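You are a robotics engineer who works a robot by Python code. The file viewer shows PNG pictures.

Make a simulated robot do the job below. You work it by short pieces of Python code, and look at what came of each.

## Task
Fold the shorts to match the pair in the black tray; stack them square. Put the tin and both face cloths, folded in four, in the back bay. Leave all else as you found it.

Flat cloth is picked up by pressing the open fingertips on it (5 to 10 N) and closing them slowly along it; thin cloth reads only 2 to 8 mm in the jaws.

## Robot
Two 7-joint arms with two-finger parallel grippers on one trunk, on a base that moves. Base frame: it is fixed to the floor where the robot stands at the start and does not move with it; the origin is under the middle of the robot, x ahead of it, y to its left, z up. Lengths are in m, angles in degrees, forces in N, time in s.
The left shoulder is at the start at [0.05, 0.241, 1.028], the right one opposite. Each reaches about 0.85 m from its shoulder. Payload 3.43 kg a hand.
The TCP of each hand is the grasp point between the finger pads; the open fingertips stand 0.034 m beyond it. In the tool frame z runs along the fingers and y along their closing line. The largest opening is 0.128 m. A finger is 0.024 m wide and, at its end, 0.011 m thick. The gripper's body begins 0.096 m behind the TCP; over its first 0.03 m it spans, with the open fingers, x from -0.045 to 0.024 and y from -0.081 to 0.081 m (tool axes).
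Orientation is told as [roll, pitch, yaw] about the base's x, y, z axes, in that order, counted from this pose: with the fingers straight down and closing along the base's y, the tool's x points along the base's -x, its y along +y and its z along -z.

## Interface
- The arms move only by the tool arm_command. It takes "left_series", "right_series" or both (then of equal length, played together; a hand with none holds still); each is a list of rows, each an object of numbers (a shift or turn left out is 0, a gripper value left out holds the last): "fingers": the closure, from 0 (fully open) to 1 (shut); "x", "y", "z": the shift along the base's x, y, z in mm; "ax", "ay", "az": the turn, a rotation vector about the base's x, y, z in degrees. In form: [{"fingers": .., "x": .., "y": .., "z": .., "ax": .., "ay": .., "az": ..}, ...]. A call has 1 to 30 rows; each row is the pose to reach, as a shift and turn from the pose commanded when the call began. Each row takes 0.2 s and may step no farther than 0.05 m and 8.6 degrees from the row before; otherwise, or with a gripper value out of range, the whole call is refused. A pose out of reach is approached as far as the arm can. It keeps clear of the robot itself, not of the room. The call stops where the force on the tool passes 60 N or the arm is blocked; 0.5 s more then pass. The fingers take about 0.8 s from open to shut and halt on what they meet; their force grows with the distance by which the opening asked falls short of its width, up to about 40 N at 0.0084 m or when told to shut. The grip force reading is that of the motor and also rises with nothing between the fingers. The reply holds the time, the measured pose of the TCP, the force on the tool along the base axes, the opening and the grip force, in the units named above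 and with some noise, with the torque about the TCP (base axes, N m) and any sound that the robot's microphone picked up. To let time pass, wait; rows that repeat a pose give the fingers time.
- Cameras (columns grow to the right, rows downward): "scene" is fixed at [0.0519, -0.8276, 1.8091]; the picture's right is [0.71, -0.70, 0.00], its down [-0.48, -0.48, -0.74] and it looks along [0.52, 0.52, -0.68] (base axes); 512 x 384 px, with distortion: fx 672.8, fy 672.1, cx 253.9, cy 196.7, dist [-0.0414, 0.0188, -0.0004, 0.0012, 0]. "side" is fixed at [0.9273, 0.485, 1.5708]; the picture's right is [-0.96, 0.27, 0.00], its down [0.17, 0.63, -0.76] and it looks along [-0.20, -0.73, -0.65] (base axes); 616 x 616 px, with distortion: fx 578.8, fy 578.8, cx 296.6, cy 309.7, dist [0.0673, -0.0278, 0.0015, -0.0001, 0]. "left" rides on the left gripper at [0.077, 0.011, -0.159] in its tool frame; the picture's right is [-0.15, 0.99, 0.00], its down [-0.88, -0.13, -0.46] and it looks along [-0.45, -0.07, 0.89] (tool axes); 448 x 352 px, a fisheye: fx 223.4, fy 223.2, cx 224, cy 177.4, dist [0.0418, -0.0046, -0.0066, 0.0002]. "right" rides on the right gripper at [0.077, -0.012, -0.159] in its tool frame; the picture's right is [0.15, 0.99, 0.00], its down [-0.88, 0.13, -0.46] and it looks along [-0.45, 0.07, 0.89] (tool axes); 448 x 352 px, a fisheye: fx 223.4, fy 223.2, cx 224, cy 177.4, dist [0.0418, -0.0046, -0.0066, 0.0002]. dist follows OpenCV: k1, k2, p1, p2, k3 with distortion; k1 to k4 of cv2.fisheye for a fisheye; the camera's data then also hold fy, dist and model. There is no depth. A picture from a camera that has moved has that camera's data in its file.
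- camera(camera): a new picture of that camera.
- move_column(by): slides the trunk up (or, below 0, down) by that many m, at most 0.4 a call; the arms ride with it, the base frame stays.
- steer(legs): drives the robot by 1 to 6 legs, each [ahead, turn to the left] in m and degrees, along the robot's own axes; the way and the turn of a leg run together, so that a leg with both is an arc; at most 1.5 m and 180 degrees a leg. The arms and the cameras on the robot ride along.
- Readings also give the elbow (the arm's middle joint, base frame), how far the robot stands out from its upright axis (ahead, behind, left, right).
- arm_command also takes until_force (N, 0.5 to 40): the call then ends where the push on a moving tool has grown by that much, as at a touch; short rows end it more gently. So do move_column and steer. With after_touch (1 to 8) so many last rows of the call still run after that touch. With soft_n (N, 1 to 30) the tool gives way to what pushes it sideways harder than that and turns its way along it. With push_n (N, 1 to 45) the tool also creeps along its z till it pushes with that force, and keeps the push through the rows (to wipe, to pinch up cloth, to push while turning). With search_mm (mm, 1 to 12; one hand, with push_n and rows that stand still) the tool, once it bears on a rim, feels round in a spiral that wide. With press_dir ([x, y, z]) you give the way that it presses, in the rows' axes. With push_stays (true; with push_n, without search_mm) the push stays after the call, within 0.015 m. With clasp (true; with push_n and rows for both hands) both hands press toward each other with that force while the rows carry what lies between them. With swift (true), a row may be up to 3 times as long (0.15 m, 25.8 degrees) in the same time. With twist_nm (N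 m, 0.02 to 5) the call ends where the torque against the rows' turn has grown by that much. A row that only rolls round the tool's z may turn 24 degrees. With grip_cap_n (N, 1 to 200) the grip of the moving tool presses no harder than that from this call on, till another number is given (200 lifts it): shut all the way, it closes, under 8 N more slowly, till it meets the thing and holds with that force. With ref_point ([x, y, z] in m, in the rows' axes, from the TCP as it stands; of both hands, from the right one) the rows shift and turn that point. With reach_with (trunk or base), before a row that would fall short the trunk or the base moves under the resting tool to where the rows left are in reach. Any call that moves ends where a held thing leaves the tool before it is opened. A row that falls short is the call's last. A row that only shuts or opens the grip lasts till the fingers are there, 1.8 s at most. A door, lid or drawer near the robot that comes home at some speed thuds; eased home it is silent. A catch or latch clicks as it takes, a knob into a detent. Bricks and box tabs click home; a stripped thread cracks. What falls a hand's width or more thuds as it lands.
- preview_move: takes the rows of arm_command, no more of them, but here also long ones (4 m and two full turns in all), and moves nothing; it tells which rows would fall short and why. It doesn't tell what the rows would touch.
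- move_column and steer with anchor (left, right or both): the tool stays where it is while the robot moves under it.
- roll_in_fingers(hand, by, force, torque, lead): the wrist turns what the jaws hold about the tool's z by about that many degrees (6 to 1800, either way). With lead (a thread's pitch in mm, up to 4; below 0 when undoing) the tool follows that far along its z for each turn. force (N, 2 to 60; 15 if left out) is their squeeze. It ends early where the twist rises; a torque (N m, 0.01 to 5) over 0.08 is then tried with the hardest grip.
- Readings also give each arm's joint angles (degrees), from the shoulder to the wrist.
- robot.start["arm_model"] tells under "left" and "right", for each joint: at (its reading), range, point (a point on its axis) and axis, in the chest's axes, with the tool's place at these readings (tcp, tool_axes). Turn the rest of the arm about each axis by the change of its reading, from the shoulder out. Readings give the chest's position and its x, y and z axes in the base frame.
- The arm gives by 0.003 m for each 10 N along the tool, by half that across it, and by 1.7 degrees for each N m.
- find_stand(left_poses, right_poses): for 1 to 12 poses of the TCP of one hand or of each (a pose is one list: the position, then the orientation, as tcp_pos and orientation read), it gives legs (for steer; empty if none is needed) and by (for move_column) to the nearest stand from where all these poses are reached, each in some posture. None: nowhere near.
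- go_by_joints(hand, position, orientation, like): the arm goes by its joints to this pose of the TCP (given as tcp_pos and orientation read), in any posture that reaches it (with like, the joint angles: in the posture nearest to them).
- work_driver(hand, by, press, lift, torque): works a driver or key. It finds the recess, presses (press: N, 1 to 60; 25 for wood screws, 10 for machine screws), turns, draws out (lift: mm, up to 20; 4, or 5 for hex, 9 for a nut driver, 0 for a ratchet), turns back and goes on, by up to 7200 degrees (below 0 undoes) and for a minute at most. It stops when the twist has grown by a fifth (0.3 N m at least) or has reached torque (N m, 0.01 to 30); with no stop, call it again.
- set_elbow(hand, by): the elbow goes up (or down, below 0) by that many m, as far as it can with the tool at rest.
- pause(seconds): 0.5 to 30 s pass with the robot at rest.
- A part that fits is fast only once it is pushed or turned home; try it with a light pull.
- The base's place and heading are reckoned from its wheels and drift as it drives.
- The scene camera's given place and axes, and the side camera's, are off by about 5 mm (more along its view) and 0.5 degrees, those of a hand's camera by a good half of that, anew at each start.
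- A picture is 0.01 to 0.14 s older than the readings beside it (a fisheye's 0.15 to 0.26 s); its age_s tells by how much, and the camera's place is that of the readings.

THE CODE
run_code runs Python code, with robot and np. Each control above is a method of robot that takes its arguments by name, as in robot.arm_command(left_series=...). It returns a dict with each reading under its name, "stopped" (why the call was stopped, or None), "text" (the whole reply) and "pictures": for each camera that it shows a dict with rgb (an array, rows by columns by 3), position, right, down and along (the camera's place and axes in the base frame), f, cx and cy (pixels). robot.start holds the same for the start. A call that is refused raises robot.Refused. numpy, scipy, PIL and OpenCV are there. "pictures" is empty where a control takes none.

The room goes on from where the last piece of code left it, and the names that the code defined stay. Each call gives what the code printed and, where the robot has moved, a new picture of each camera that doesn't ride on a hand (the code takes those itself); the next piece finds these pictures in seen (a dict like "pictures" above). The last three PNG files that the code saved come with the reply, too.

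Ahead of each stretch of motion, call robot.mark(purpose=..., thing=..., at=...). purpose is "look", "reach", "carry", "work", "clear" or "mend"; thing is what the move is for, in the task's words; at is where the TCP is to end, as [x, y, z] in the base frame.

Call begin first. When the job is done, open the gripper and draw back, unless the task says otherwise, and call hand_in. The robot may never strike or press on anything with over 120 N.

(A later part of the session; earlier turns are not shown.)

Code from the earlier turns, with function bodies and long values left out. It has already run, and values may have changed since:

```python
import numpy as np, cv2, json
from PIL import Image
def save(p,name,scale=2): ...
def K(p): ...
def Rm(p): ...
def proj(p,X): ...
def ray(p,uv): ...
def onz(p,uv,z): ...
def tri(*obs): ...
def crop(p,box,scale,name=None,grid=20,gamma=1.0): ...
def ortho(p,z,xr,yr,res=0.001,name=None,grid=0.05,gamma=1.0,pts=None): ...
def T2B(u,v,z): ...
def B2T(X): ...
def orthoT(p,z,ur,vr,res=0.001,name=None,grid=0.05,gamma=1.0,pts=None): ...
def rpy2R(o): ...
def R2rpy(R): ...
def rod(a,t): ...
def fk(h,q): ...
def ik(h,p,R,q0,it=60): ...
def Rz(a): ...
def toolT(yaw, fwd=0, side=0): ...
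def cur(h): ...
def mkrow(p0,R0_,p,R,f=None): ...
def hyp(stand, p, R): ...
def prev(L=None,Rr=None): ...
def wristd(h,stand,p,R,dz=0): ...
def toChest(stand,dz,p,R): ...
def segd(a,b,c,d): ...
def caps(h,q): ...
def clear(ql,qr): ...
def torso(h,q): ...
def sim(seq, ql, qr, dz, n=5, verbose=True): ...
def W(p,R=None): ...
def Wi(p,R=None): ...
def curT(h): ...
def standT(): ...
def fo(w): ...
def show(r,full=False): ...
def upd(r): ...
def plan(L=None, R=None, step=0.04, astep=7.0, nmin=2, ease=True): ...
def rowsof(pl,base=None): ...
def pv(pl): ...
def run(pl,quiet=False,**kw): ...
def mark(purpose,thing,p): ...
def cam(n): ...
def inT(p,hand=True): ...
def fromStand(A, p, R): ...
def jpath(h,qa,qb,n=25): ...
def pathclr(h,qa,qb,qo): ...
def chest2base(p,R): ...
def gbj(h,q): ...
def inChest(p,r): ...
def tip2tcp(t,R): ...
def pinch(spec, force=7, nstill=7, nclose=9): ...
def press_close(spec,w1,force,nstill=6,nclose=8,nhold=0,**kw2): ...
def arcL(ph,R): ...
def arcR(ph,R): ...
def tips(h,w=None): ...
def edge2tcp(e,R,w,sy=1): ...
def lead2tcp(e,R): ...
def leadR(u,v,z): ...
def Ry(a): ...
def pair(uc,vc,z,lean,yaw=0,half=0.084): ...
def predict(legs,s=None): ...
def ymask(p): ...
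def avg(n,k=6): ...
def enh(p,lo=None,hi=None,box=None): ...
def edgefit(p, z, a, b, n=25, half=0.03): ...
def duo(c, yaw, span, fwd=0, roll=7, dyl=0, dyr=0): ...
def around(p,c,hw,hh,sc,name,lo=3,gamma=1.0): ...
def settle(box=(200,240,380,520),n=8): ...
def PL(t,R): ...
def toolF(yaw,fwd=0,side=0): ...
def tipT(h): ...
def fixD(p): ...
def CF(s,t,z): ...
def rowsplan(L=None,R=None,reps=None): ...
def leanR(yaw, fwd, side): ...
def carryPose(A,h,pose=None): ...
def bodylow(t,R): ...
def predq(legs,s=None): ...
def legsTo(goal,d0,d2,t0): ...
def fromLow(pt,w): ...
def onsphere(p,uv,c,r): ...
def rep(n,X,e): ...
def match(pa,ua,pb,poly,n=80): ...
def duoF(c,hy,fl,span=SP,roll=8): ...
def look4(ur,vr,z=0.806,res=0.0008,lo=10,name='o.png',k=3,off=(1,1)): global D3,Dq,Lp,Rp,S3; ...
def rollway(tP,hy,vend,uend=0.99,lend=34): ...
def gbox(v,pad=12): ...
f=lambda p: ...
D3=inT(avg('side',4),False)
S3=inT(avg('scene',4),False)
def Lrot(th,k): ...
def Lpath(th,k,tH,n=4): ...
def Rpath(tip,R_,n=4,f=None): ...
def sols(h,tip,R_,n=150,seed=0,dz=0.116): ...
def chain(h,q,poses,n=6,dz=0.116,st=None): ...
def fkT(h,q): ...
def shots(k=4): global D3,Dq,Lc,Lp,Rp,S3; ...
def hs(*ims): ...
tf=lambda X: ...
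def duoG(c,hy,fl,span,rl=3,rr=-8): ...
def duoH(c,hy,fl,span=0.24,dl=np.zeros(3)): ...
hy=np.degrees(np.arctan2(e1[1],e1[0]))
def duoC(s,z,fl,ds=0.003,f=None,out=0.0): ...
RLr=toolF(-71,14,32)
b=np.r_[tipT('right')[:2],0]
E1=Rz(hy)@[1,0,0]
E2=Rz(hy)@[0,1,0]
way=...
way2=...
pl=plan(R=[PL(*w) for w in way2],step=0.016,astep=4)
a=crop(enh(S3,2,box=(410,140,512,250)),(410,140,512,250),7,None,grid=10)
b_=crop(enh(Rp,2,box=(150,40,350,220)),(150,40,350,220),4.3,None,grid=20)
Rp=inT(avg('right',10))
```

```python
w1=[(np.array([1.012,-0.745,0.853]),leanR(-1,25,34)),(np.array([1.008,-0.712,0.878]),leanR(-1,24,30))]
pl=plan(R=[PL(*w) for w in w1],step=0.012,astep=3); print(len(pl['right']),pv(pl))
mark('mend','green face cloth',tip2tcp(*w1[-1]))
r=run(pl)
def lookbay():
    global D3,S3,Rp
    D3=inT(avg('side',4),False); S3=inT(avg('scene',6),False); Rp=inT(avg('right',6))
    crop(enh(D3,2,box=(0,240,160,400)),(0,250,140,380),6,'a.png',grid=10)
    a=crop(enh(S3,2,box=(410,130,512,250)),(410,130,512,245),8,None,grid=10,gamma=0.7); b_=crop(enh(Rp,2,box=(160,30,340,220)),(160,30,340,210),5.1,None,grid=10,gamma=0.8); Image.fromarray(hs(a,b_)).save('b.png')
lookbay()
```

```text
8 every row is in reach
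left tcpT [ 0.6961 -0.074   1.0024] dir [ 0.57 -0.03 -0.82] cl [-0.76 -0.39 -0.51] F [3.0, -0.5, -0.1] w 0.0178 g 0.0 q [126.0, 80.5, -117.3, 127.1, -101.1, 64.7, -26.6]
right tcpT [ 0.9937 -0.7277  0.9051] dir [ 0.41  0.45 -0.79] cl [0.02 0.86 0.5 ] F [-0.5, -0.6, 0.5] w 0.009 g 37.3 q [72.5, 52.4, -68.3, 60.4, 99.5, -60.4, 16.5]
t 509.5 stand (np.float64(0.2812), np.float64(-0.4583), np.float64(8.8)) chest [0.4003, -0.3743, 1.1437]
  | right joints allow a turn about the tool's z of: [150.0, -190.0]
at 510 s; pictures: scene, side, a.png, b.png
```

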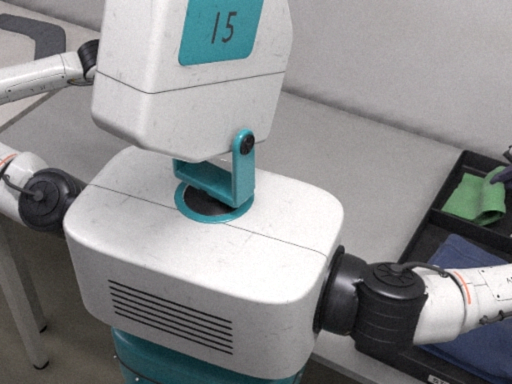

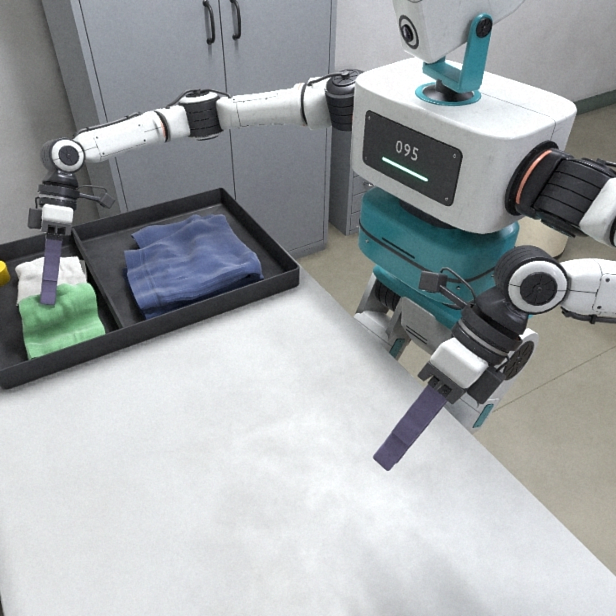

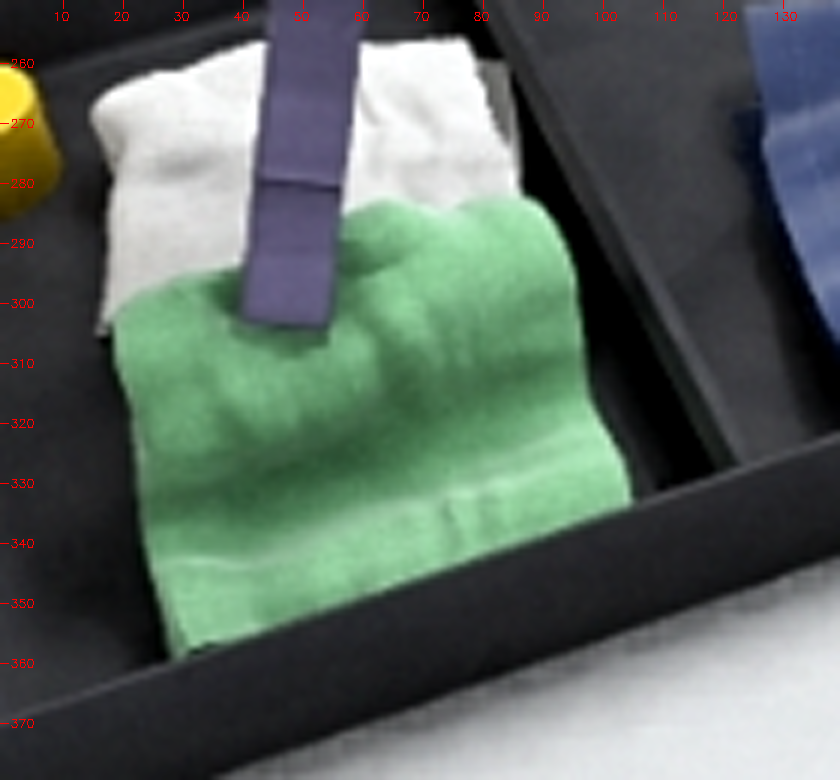

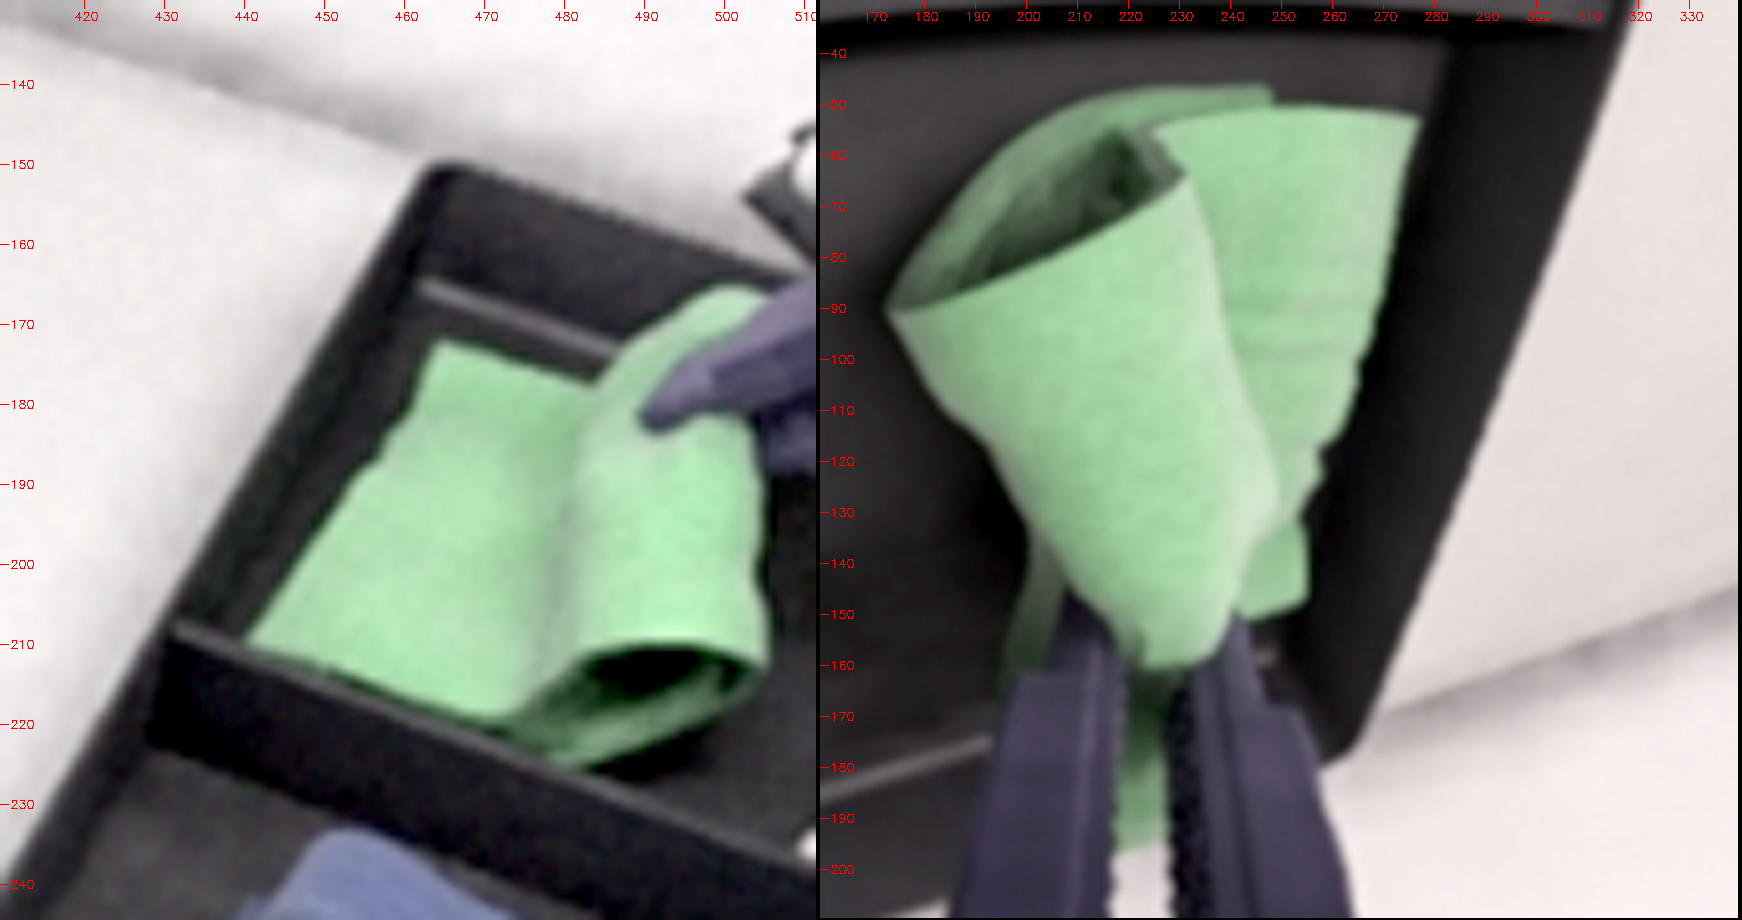

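```python
RpB=inT(avg('right',12))
crop(enh(RpB,2,box=(160,30,290,100)),(165,30,290,100),11,'a.png',grid=10,gamma=0.8)
for n,uv,zs in [('low end',(248.5,48),(0.808,0.812,0.816,0.822)),('up end',(277.5,53),(0.815,0.82,0.825)),('spine',(172,91),(0.85,0.86,0.87))]:
    print(n,[onz(RpB,uv,z).round(3) for z in zs])
print(RpB['position'])
print(tri((RpB,(172,91)),(S3,(505,212.5))))
```

```text
low end [array([ 0.932, -0.659,  0.808]), array([ 0.931, -0.662,  0.812]), array([ 0.929, -0.664,  0.816]), array([ 0.927, -0.669,  0.822])]
up end [array([ 0.935, -0.625,  0.815]), array([ 0.933, -0.629,  0.82 ]), array([ 0.931, -0.634,  0.825])]
spine [array([ 0.946, -0.751,  0.85 ]), array([ 0.94 , -0.754,  0.86 ]), array([ 0.935, -0.756,  0.87 ])]
[ 0.85794916 -0.79240976  0.9983    ]
(array([ 0.93398672, -0.75517499,  0.87289438]), [0.0021, 0.0021])
at 510 s; pictures: a.png
```

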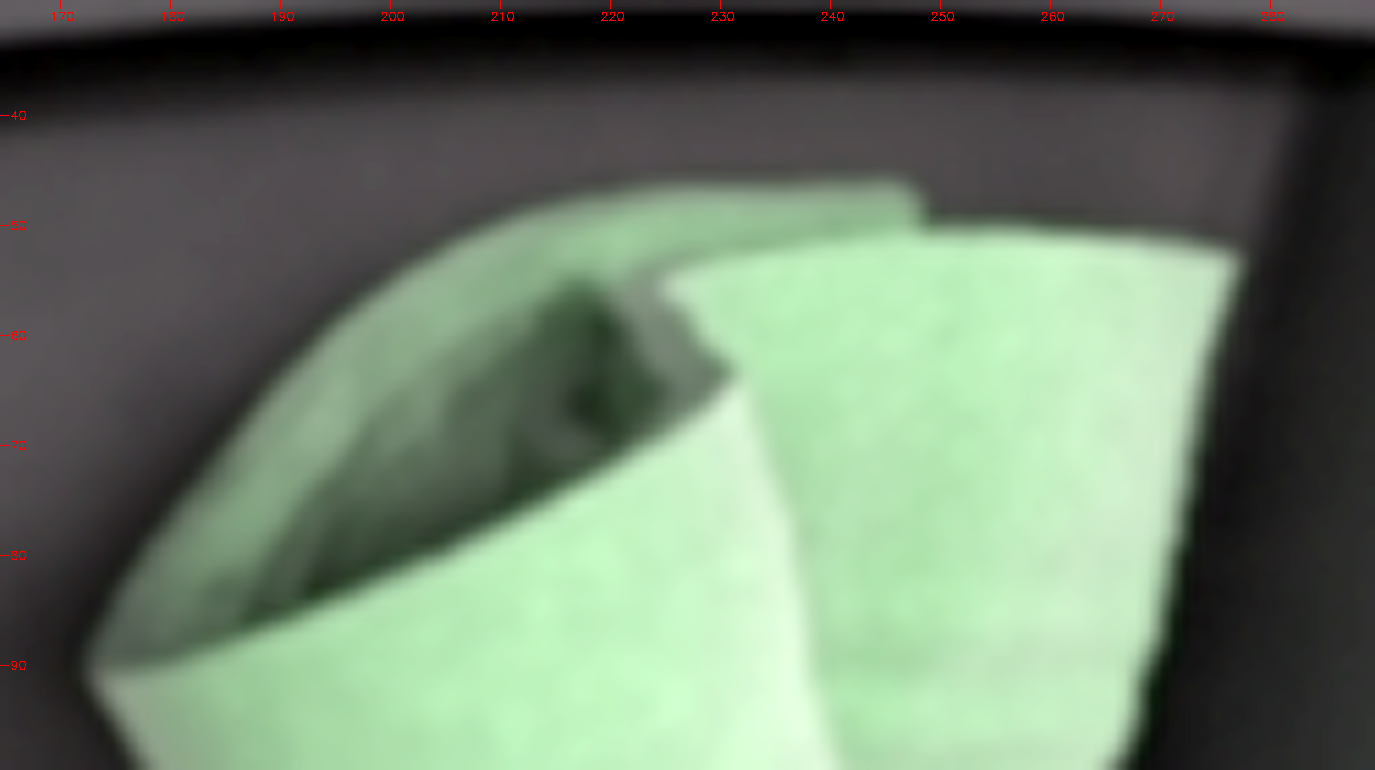

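```python
w1=[(np.array([1.011,-0.737,0.85]),leanR(-1,25,35)),(np.array([1.013,-0.755,0.828]),leanR(-2,26,38)),(np.array([1.013,-0.769,0.8235]),leanR(-3,26,39))]
print(bodylow(*w1[-1]))
pl=plan(R=[PL(*w) for w in w1],step=0.011,astep=3); print(len(pl['right']),pv(pl))
mark('carry','green face cloth',tip2tcp(*w1[-1]))
r=run(pl); lookbay()
Image.fromarray(hs(ortho(enh(Rp,2),0.812,(0.88,1.13),(-0.90,-0.58),0.0005),ortho(enh(S3,2),0.82,(0.88,1.13),(-0.80,-0.58),0.0005))).save('c.png')
```

```text
([(np.float64(0.928), np.float64(-0.895), np.float64(0.855)), (np.float64(0.989), np.float64(-0.917), np.float64(0.879))], array([ 0.844, -0.845,  0.909]))
10 every row is in reach
left tcpT [ 0.6961 -0.0739  1.0024] dir [ 0.57 -0.03 -0.82] cl [-0.76 -0.39 -0.52] F [3.1, -0.7, 0.0] w 0.0178 g 0.0 q [125.9, 80.5, -117.4, 127.1, -101.2, 64.7, -26.6]
right tcpT [ 0.9974 -0.787   0.8472] dir [ 0.47  0.54 -0.7 ] cl [0.04 0.78 0.63] F [-1.4, 1.8, 2.3] w 0.0086 g 35.4 q [62.3, 51.9, -61.9, 45.3, 115.4, -56.7, -4.0]
t 512.1 stand (np.float64(0.2812), np.float64(-0.4583), np.float64(8.8)) chest [0.4002, -0.3742, 1.1439]
  | right joints allow a turn about the tool's z of: [180.0, -170.0]
at 512 s; pictures: scene, side, a.png, b.png, c.png
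```

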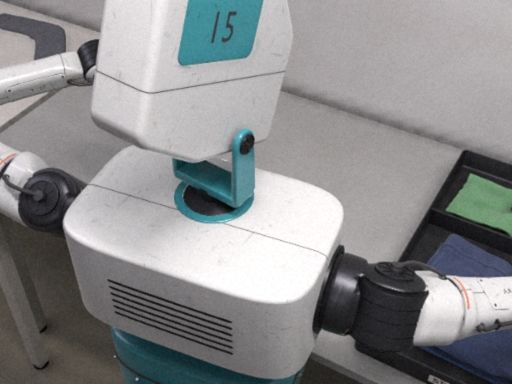

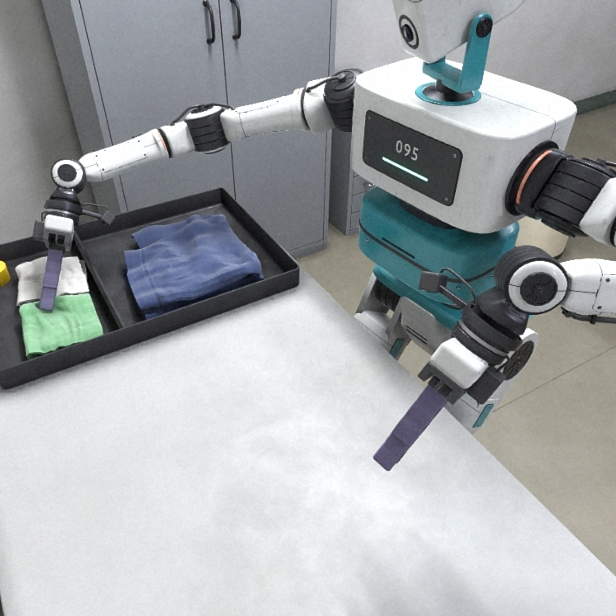

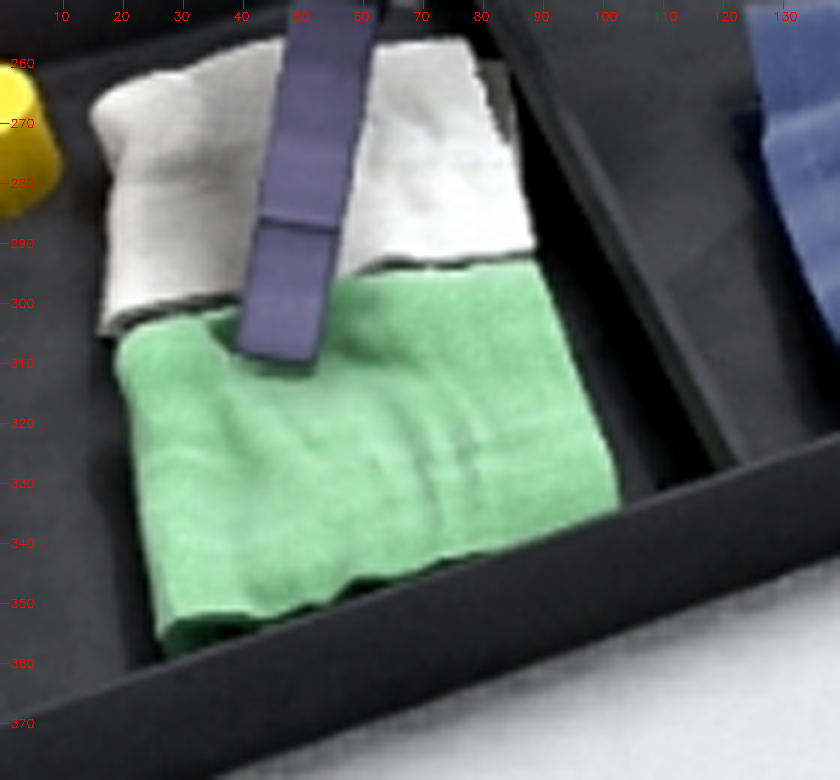

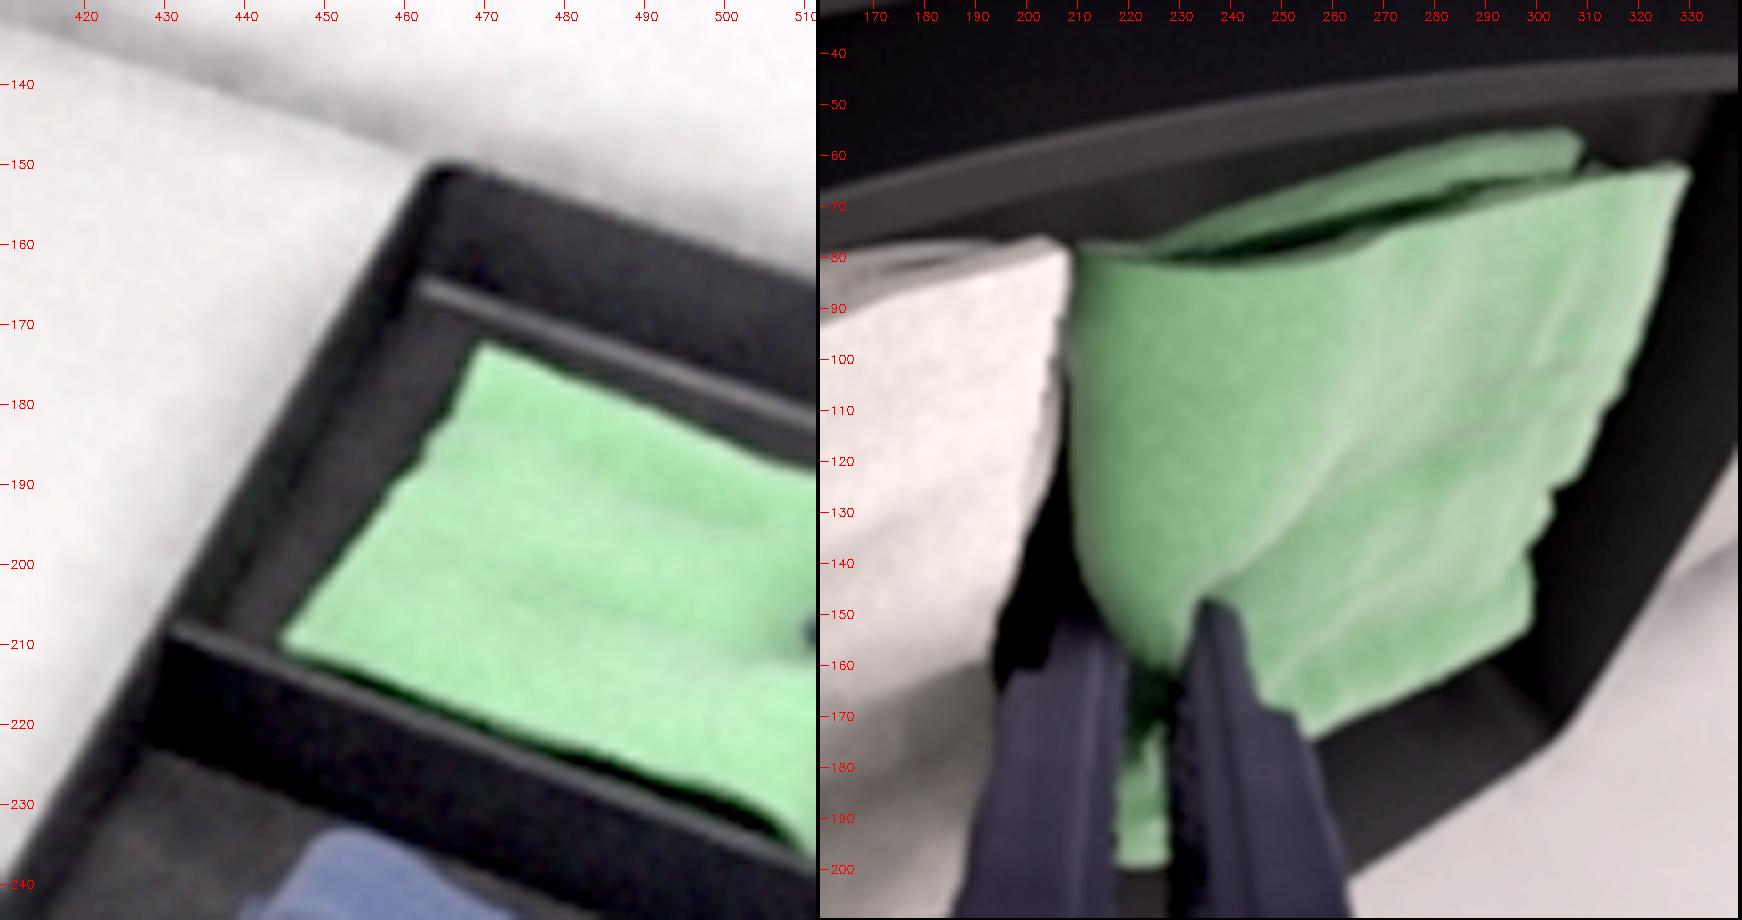

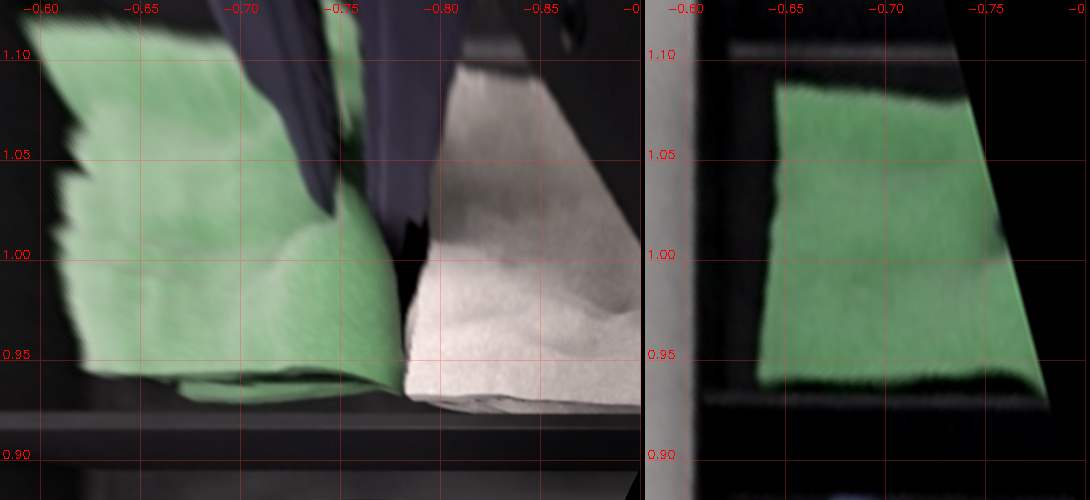

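```python
p,R=curT('right'); t1=tipT('right'); cl=R[:,1]; d=R[:,2]
ta=t1+cl*0.0085
pe=PL([0.90,-0.735,0.985],leanR(8,26,14))
mark('clear','green face cloth',pe[0])
wp=[PL(ta,R)+(fo(0.026),), PL(ta+[0,0,0.001],R), PL(ta-d*0.042+[0,0,0.004],R), PL(ta-d*0.06+[-0.01,0.004,0.03],leanR(-1,27,34)), pe]
pl=rowsplan(R=wp,reps=[3,2,4,2,5]); print(pv(pl))
r=run(pl)
look4((0.86,1.15),(-1.03,-0.58),z=0.825,res=0.0007,lo=2,off=(-1,1))
crop(enh(D3,2,box=(0,240,160,400)),(0,240,140,380),6,'a.png',grid=10); save(Rp,'b.png',2.5)
```

```text
every row is in reach
left tcpT [ 0.6962 -0.0742  1.0025] dir [ 0.57 -0.03 -0.82] cl [-0.76 -0.39 -0.52] F [3.0, -0.9, -0.2] w 0.0178 g 0.1 q [126.0, 80.5, -117.3, 127.1, -101.1, 64.8, -26.6]
right tcpT [ 0.8854 -0.7449  1.0144] dir [ 0.41  0.27 -0.87] cl [-0.13  0.96  0.23] F [-0.5, 1.0, 1.0] w 0.0257 g 0.1 q [82.5, 69.5, -66.5, 95.2, 88.4, -77.4, 29.5]
t 515.8 stand (np.float64(0.2812), np.float64(-0.4583), np.float64(8.8)) chest [0.4004, -0.3744, 1.1434]
  | right joints allow a turn about the tool's z of: [140.0, -200.0]
at 516 s; pictures: scene, side, o.png, a.png, b.png
```

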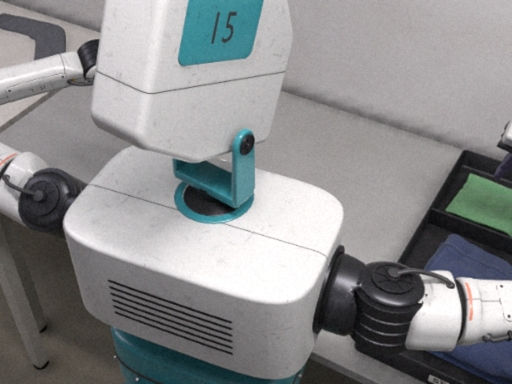

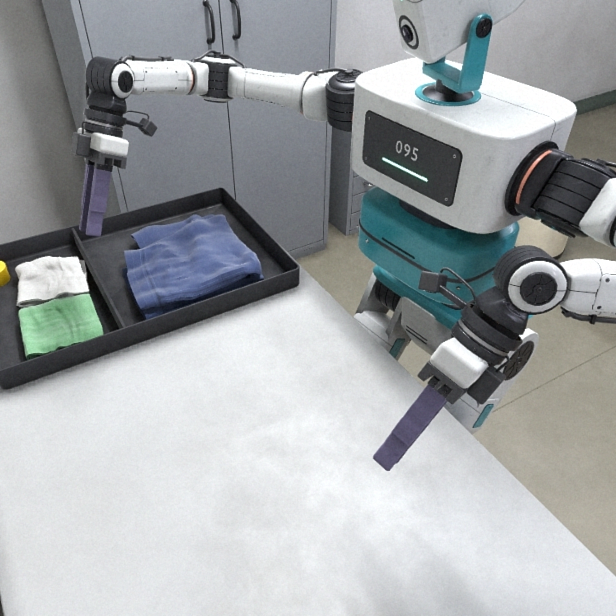

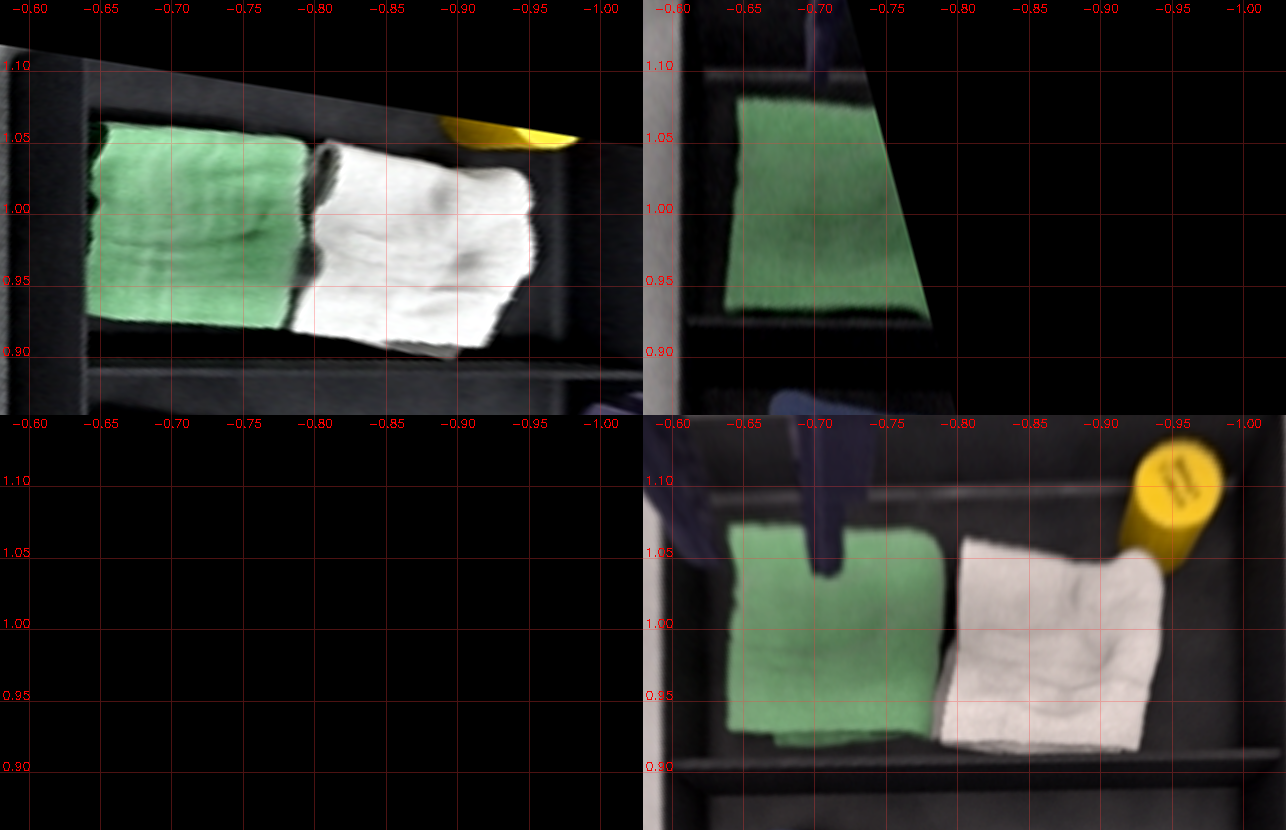

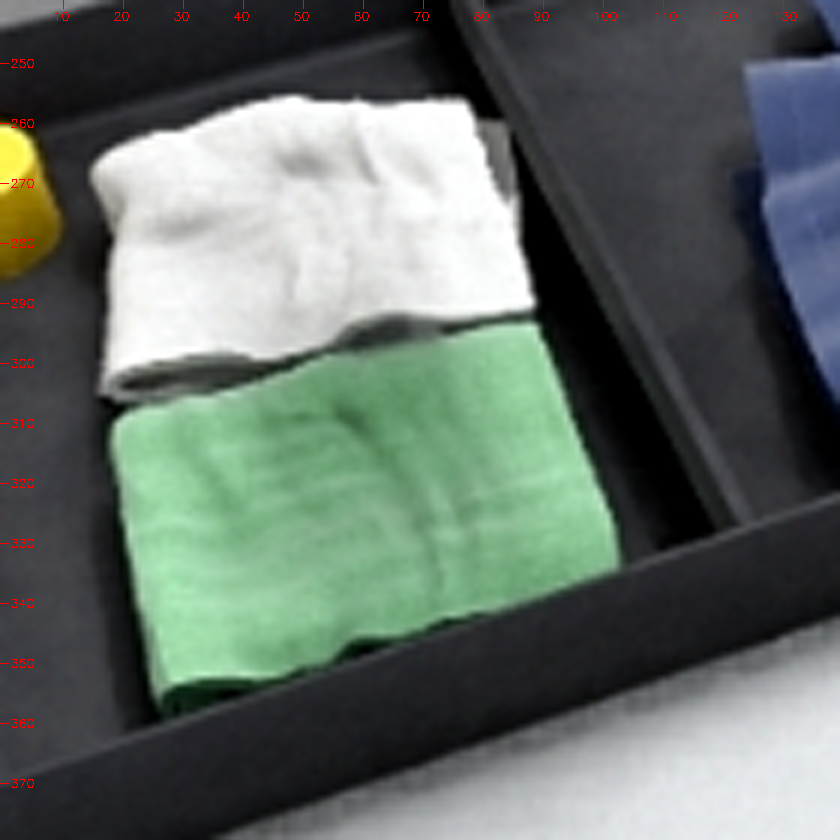

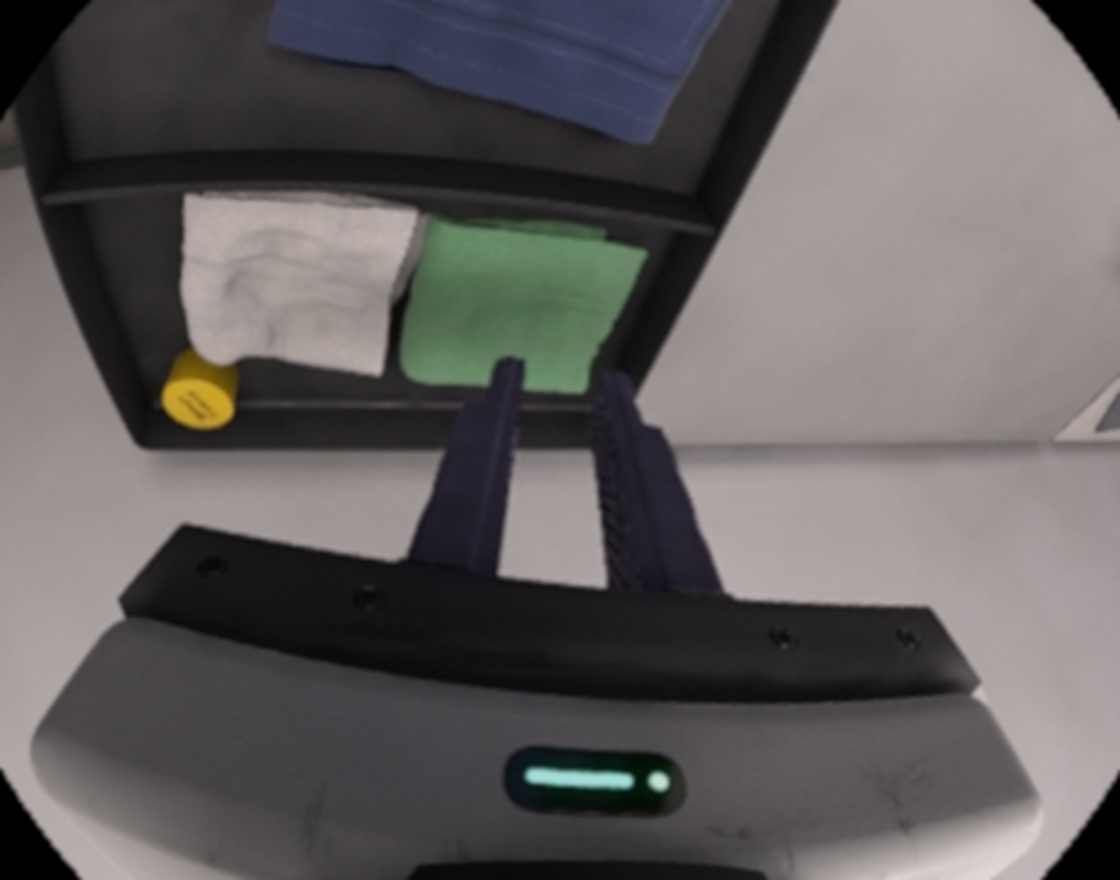

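```python
Re_=PL([0.80,-0.74,1.09],toolT(15,22)); Le_=PL([0.70,-0.07,1.03],RLr)
pl=plan(L=[Le_+(0.0,)],R=[Re_+(0.0,)],step=0.03); print(len(pl['left']),pv(pl))
mark('clear','black tray',Re_[0])
r=run(pl)
D3=inT(avg('side',5),False); Rp=inT(avg('right',5)); Lp=inT(avg('left',4)); S3=inT(avg('scene',4),False)
Image.fromarray(hs(ortho(enh(Rp,1),0.835,(0.50,1.15),(-1.05,-0.57),0.0008),ortho(enh(D3,1),0.835,(0.50,1.15),(-1.05,-0.57),0.0008))).save('a.png')
crop(enh(D3,1,box=(0,170,320,400)),(0,170,320,400),4,'b.png',grid=0)
Image.fromarray(hs(cv2.resize(robot.start['pictures']['scene']['rgb'],None,fx=1.7,fy=1.7),cv2.resize(S3['rgb'],None,fx=1.7,fy=1.7))).save('c.png')
```

```text
6 every row is in reach
left tcpT [ 0.6802 -0.0692  1.0582] dir [ 0.57 -0.02 -0.82] cl [-0.76 -0.4  -0.51] F [2.0, 0.3, -0.4] w 0.128 g 0.1 q [131.2, 81.7, -110.5, 126.5, -92.7, 74.0, -29.5]
right tcpT [ 0.7877 -0.7431  1.122 ] dir [ 0.36  0.1  -0.93] cl [-0.26  0.97  0.01] F [0.1, -0.5, 1.1] w 0.128 g 0.2 q [97.1, 69.3, -59.9, 107.5, 92.0, -105.3, 31.7]
t 517.5 stand (np.float64(0.2812), np.float64(-0.4583), np.float64(8.8)) chest [0.4004, -0.3743, 1.1435]
  | left joints allow a turn about the tool's z of: [140.0, -200.0]
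  | right joints allow a turn about the tool's z of: [140.0, -200.0]
at 517 s; pictures: scene, side, a.png, b.png, c.png
```

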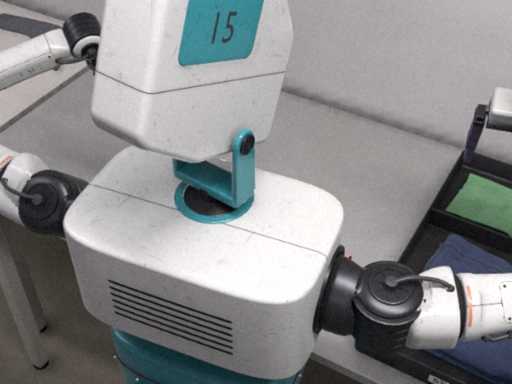

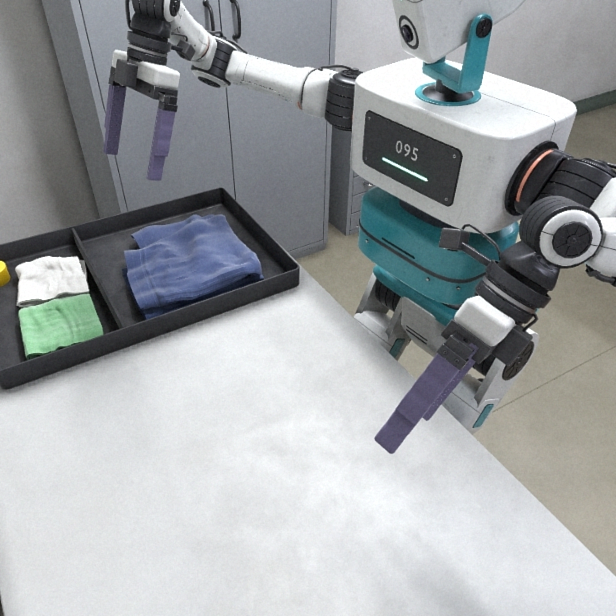

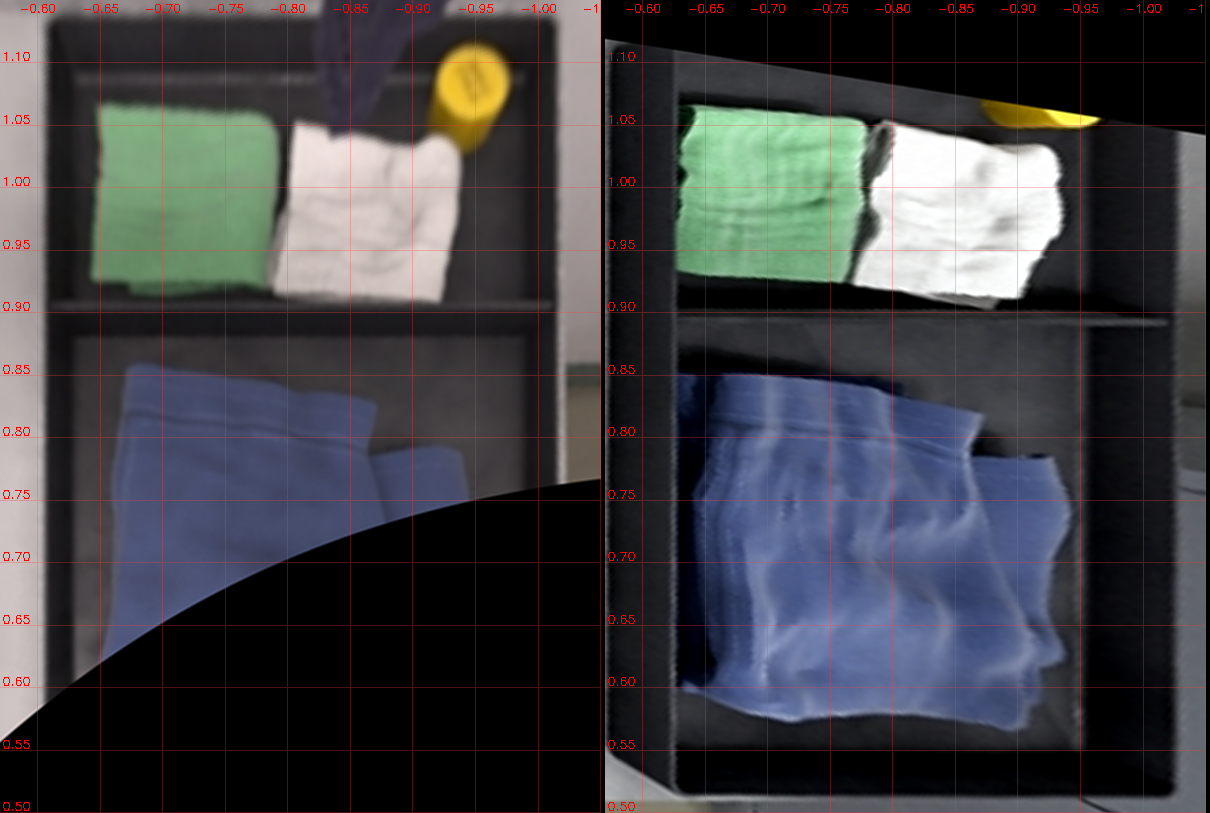

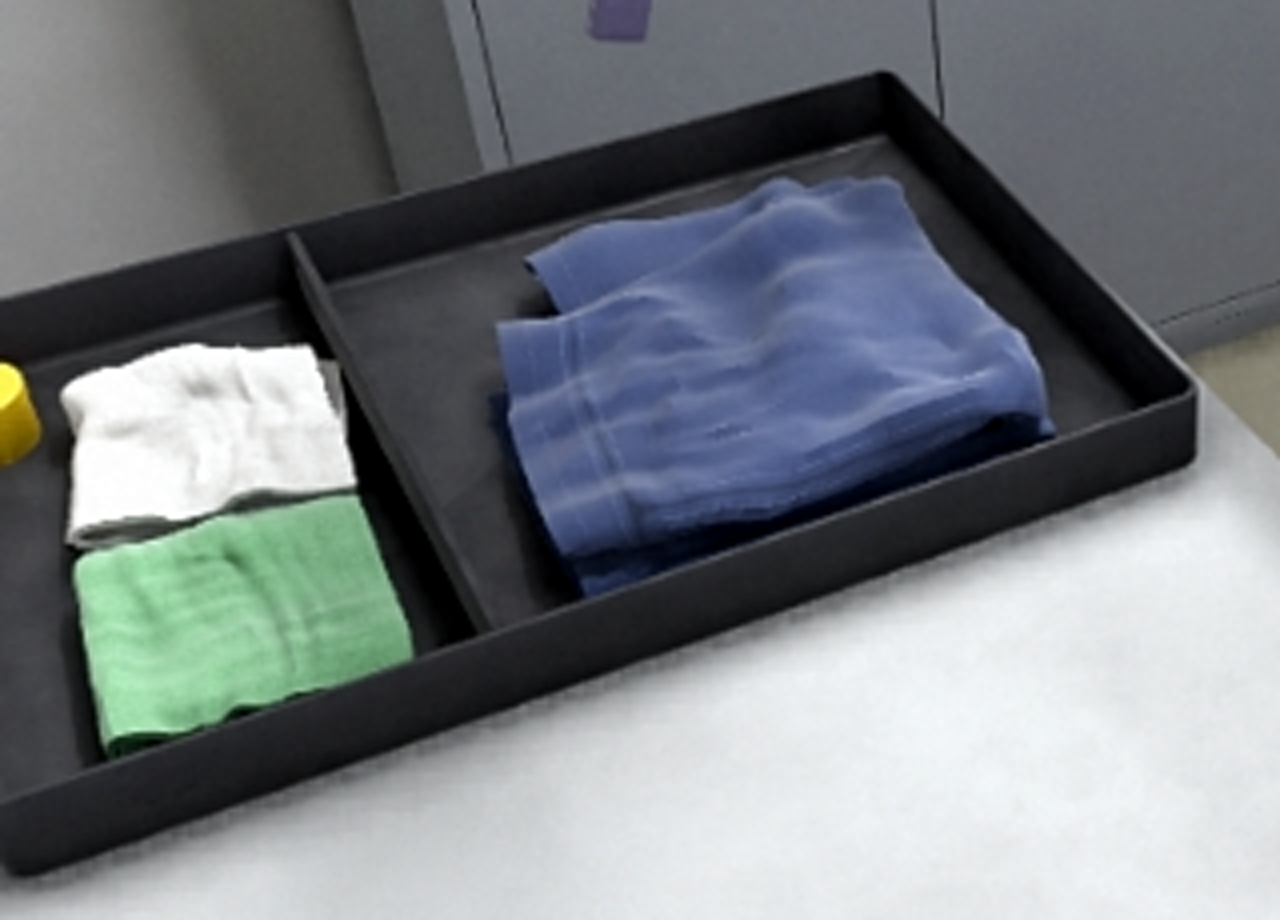

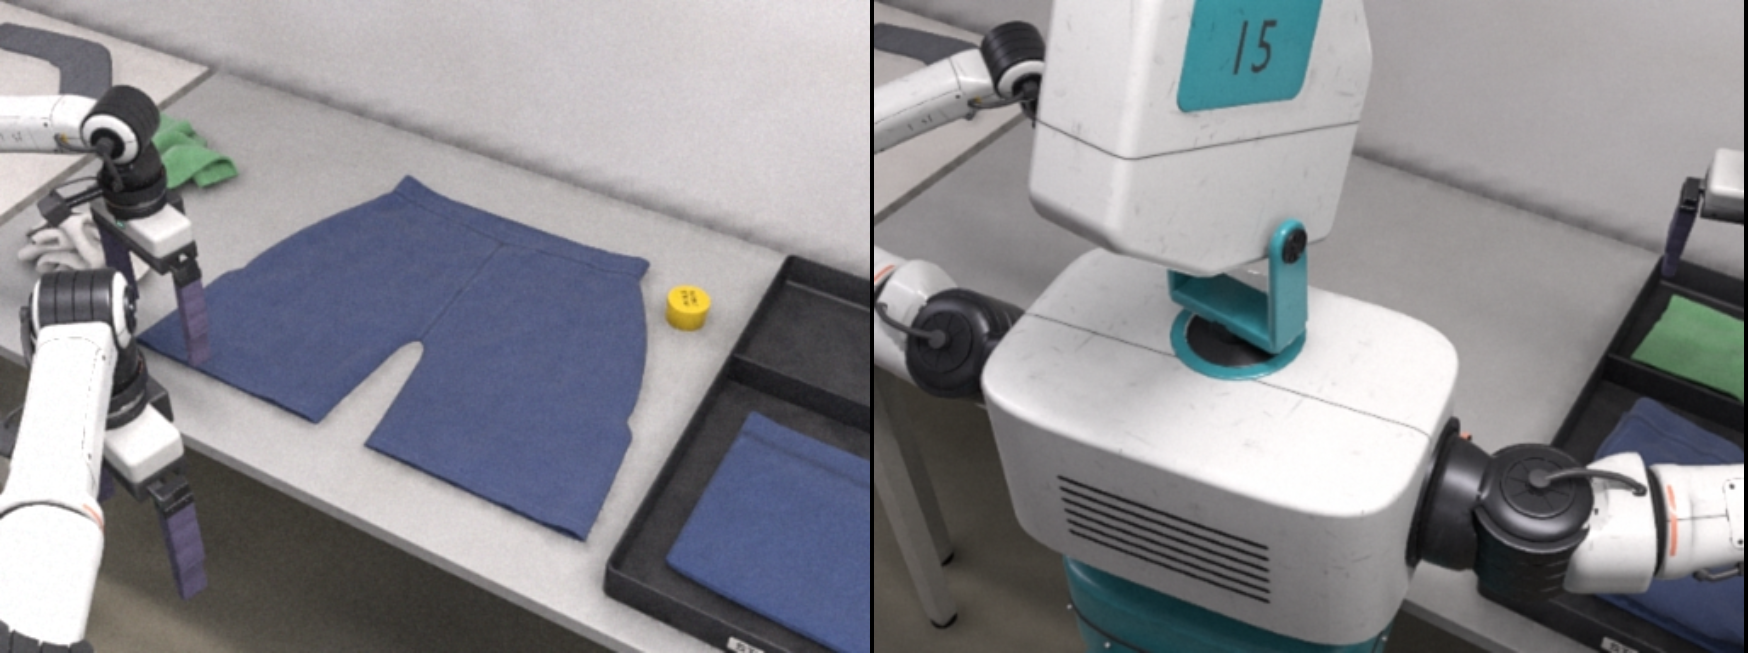

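Request:
hand_in()

```text
Handed in.
```

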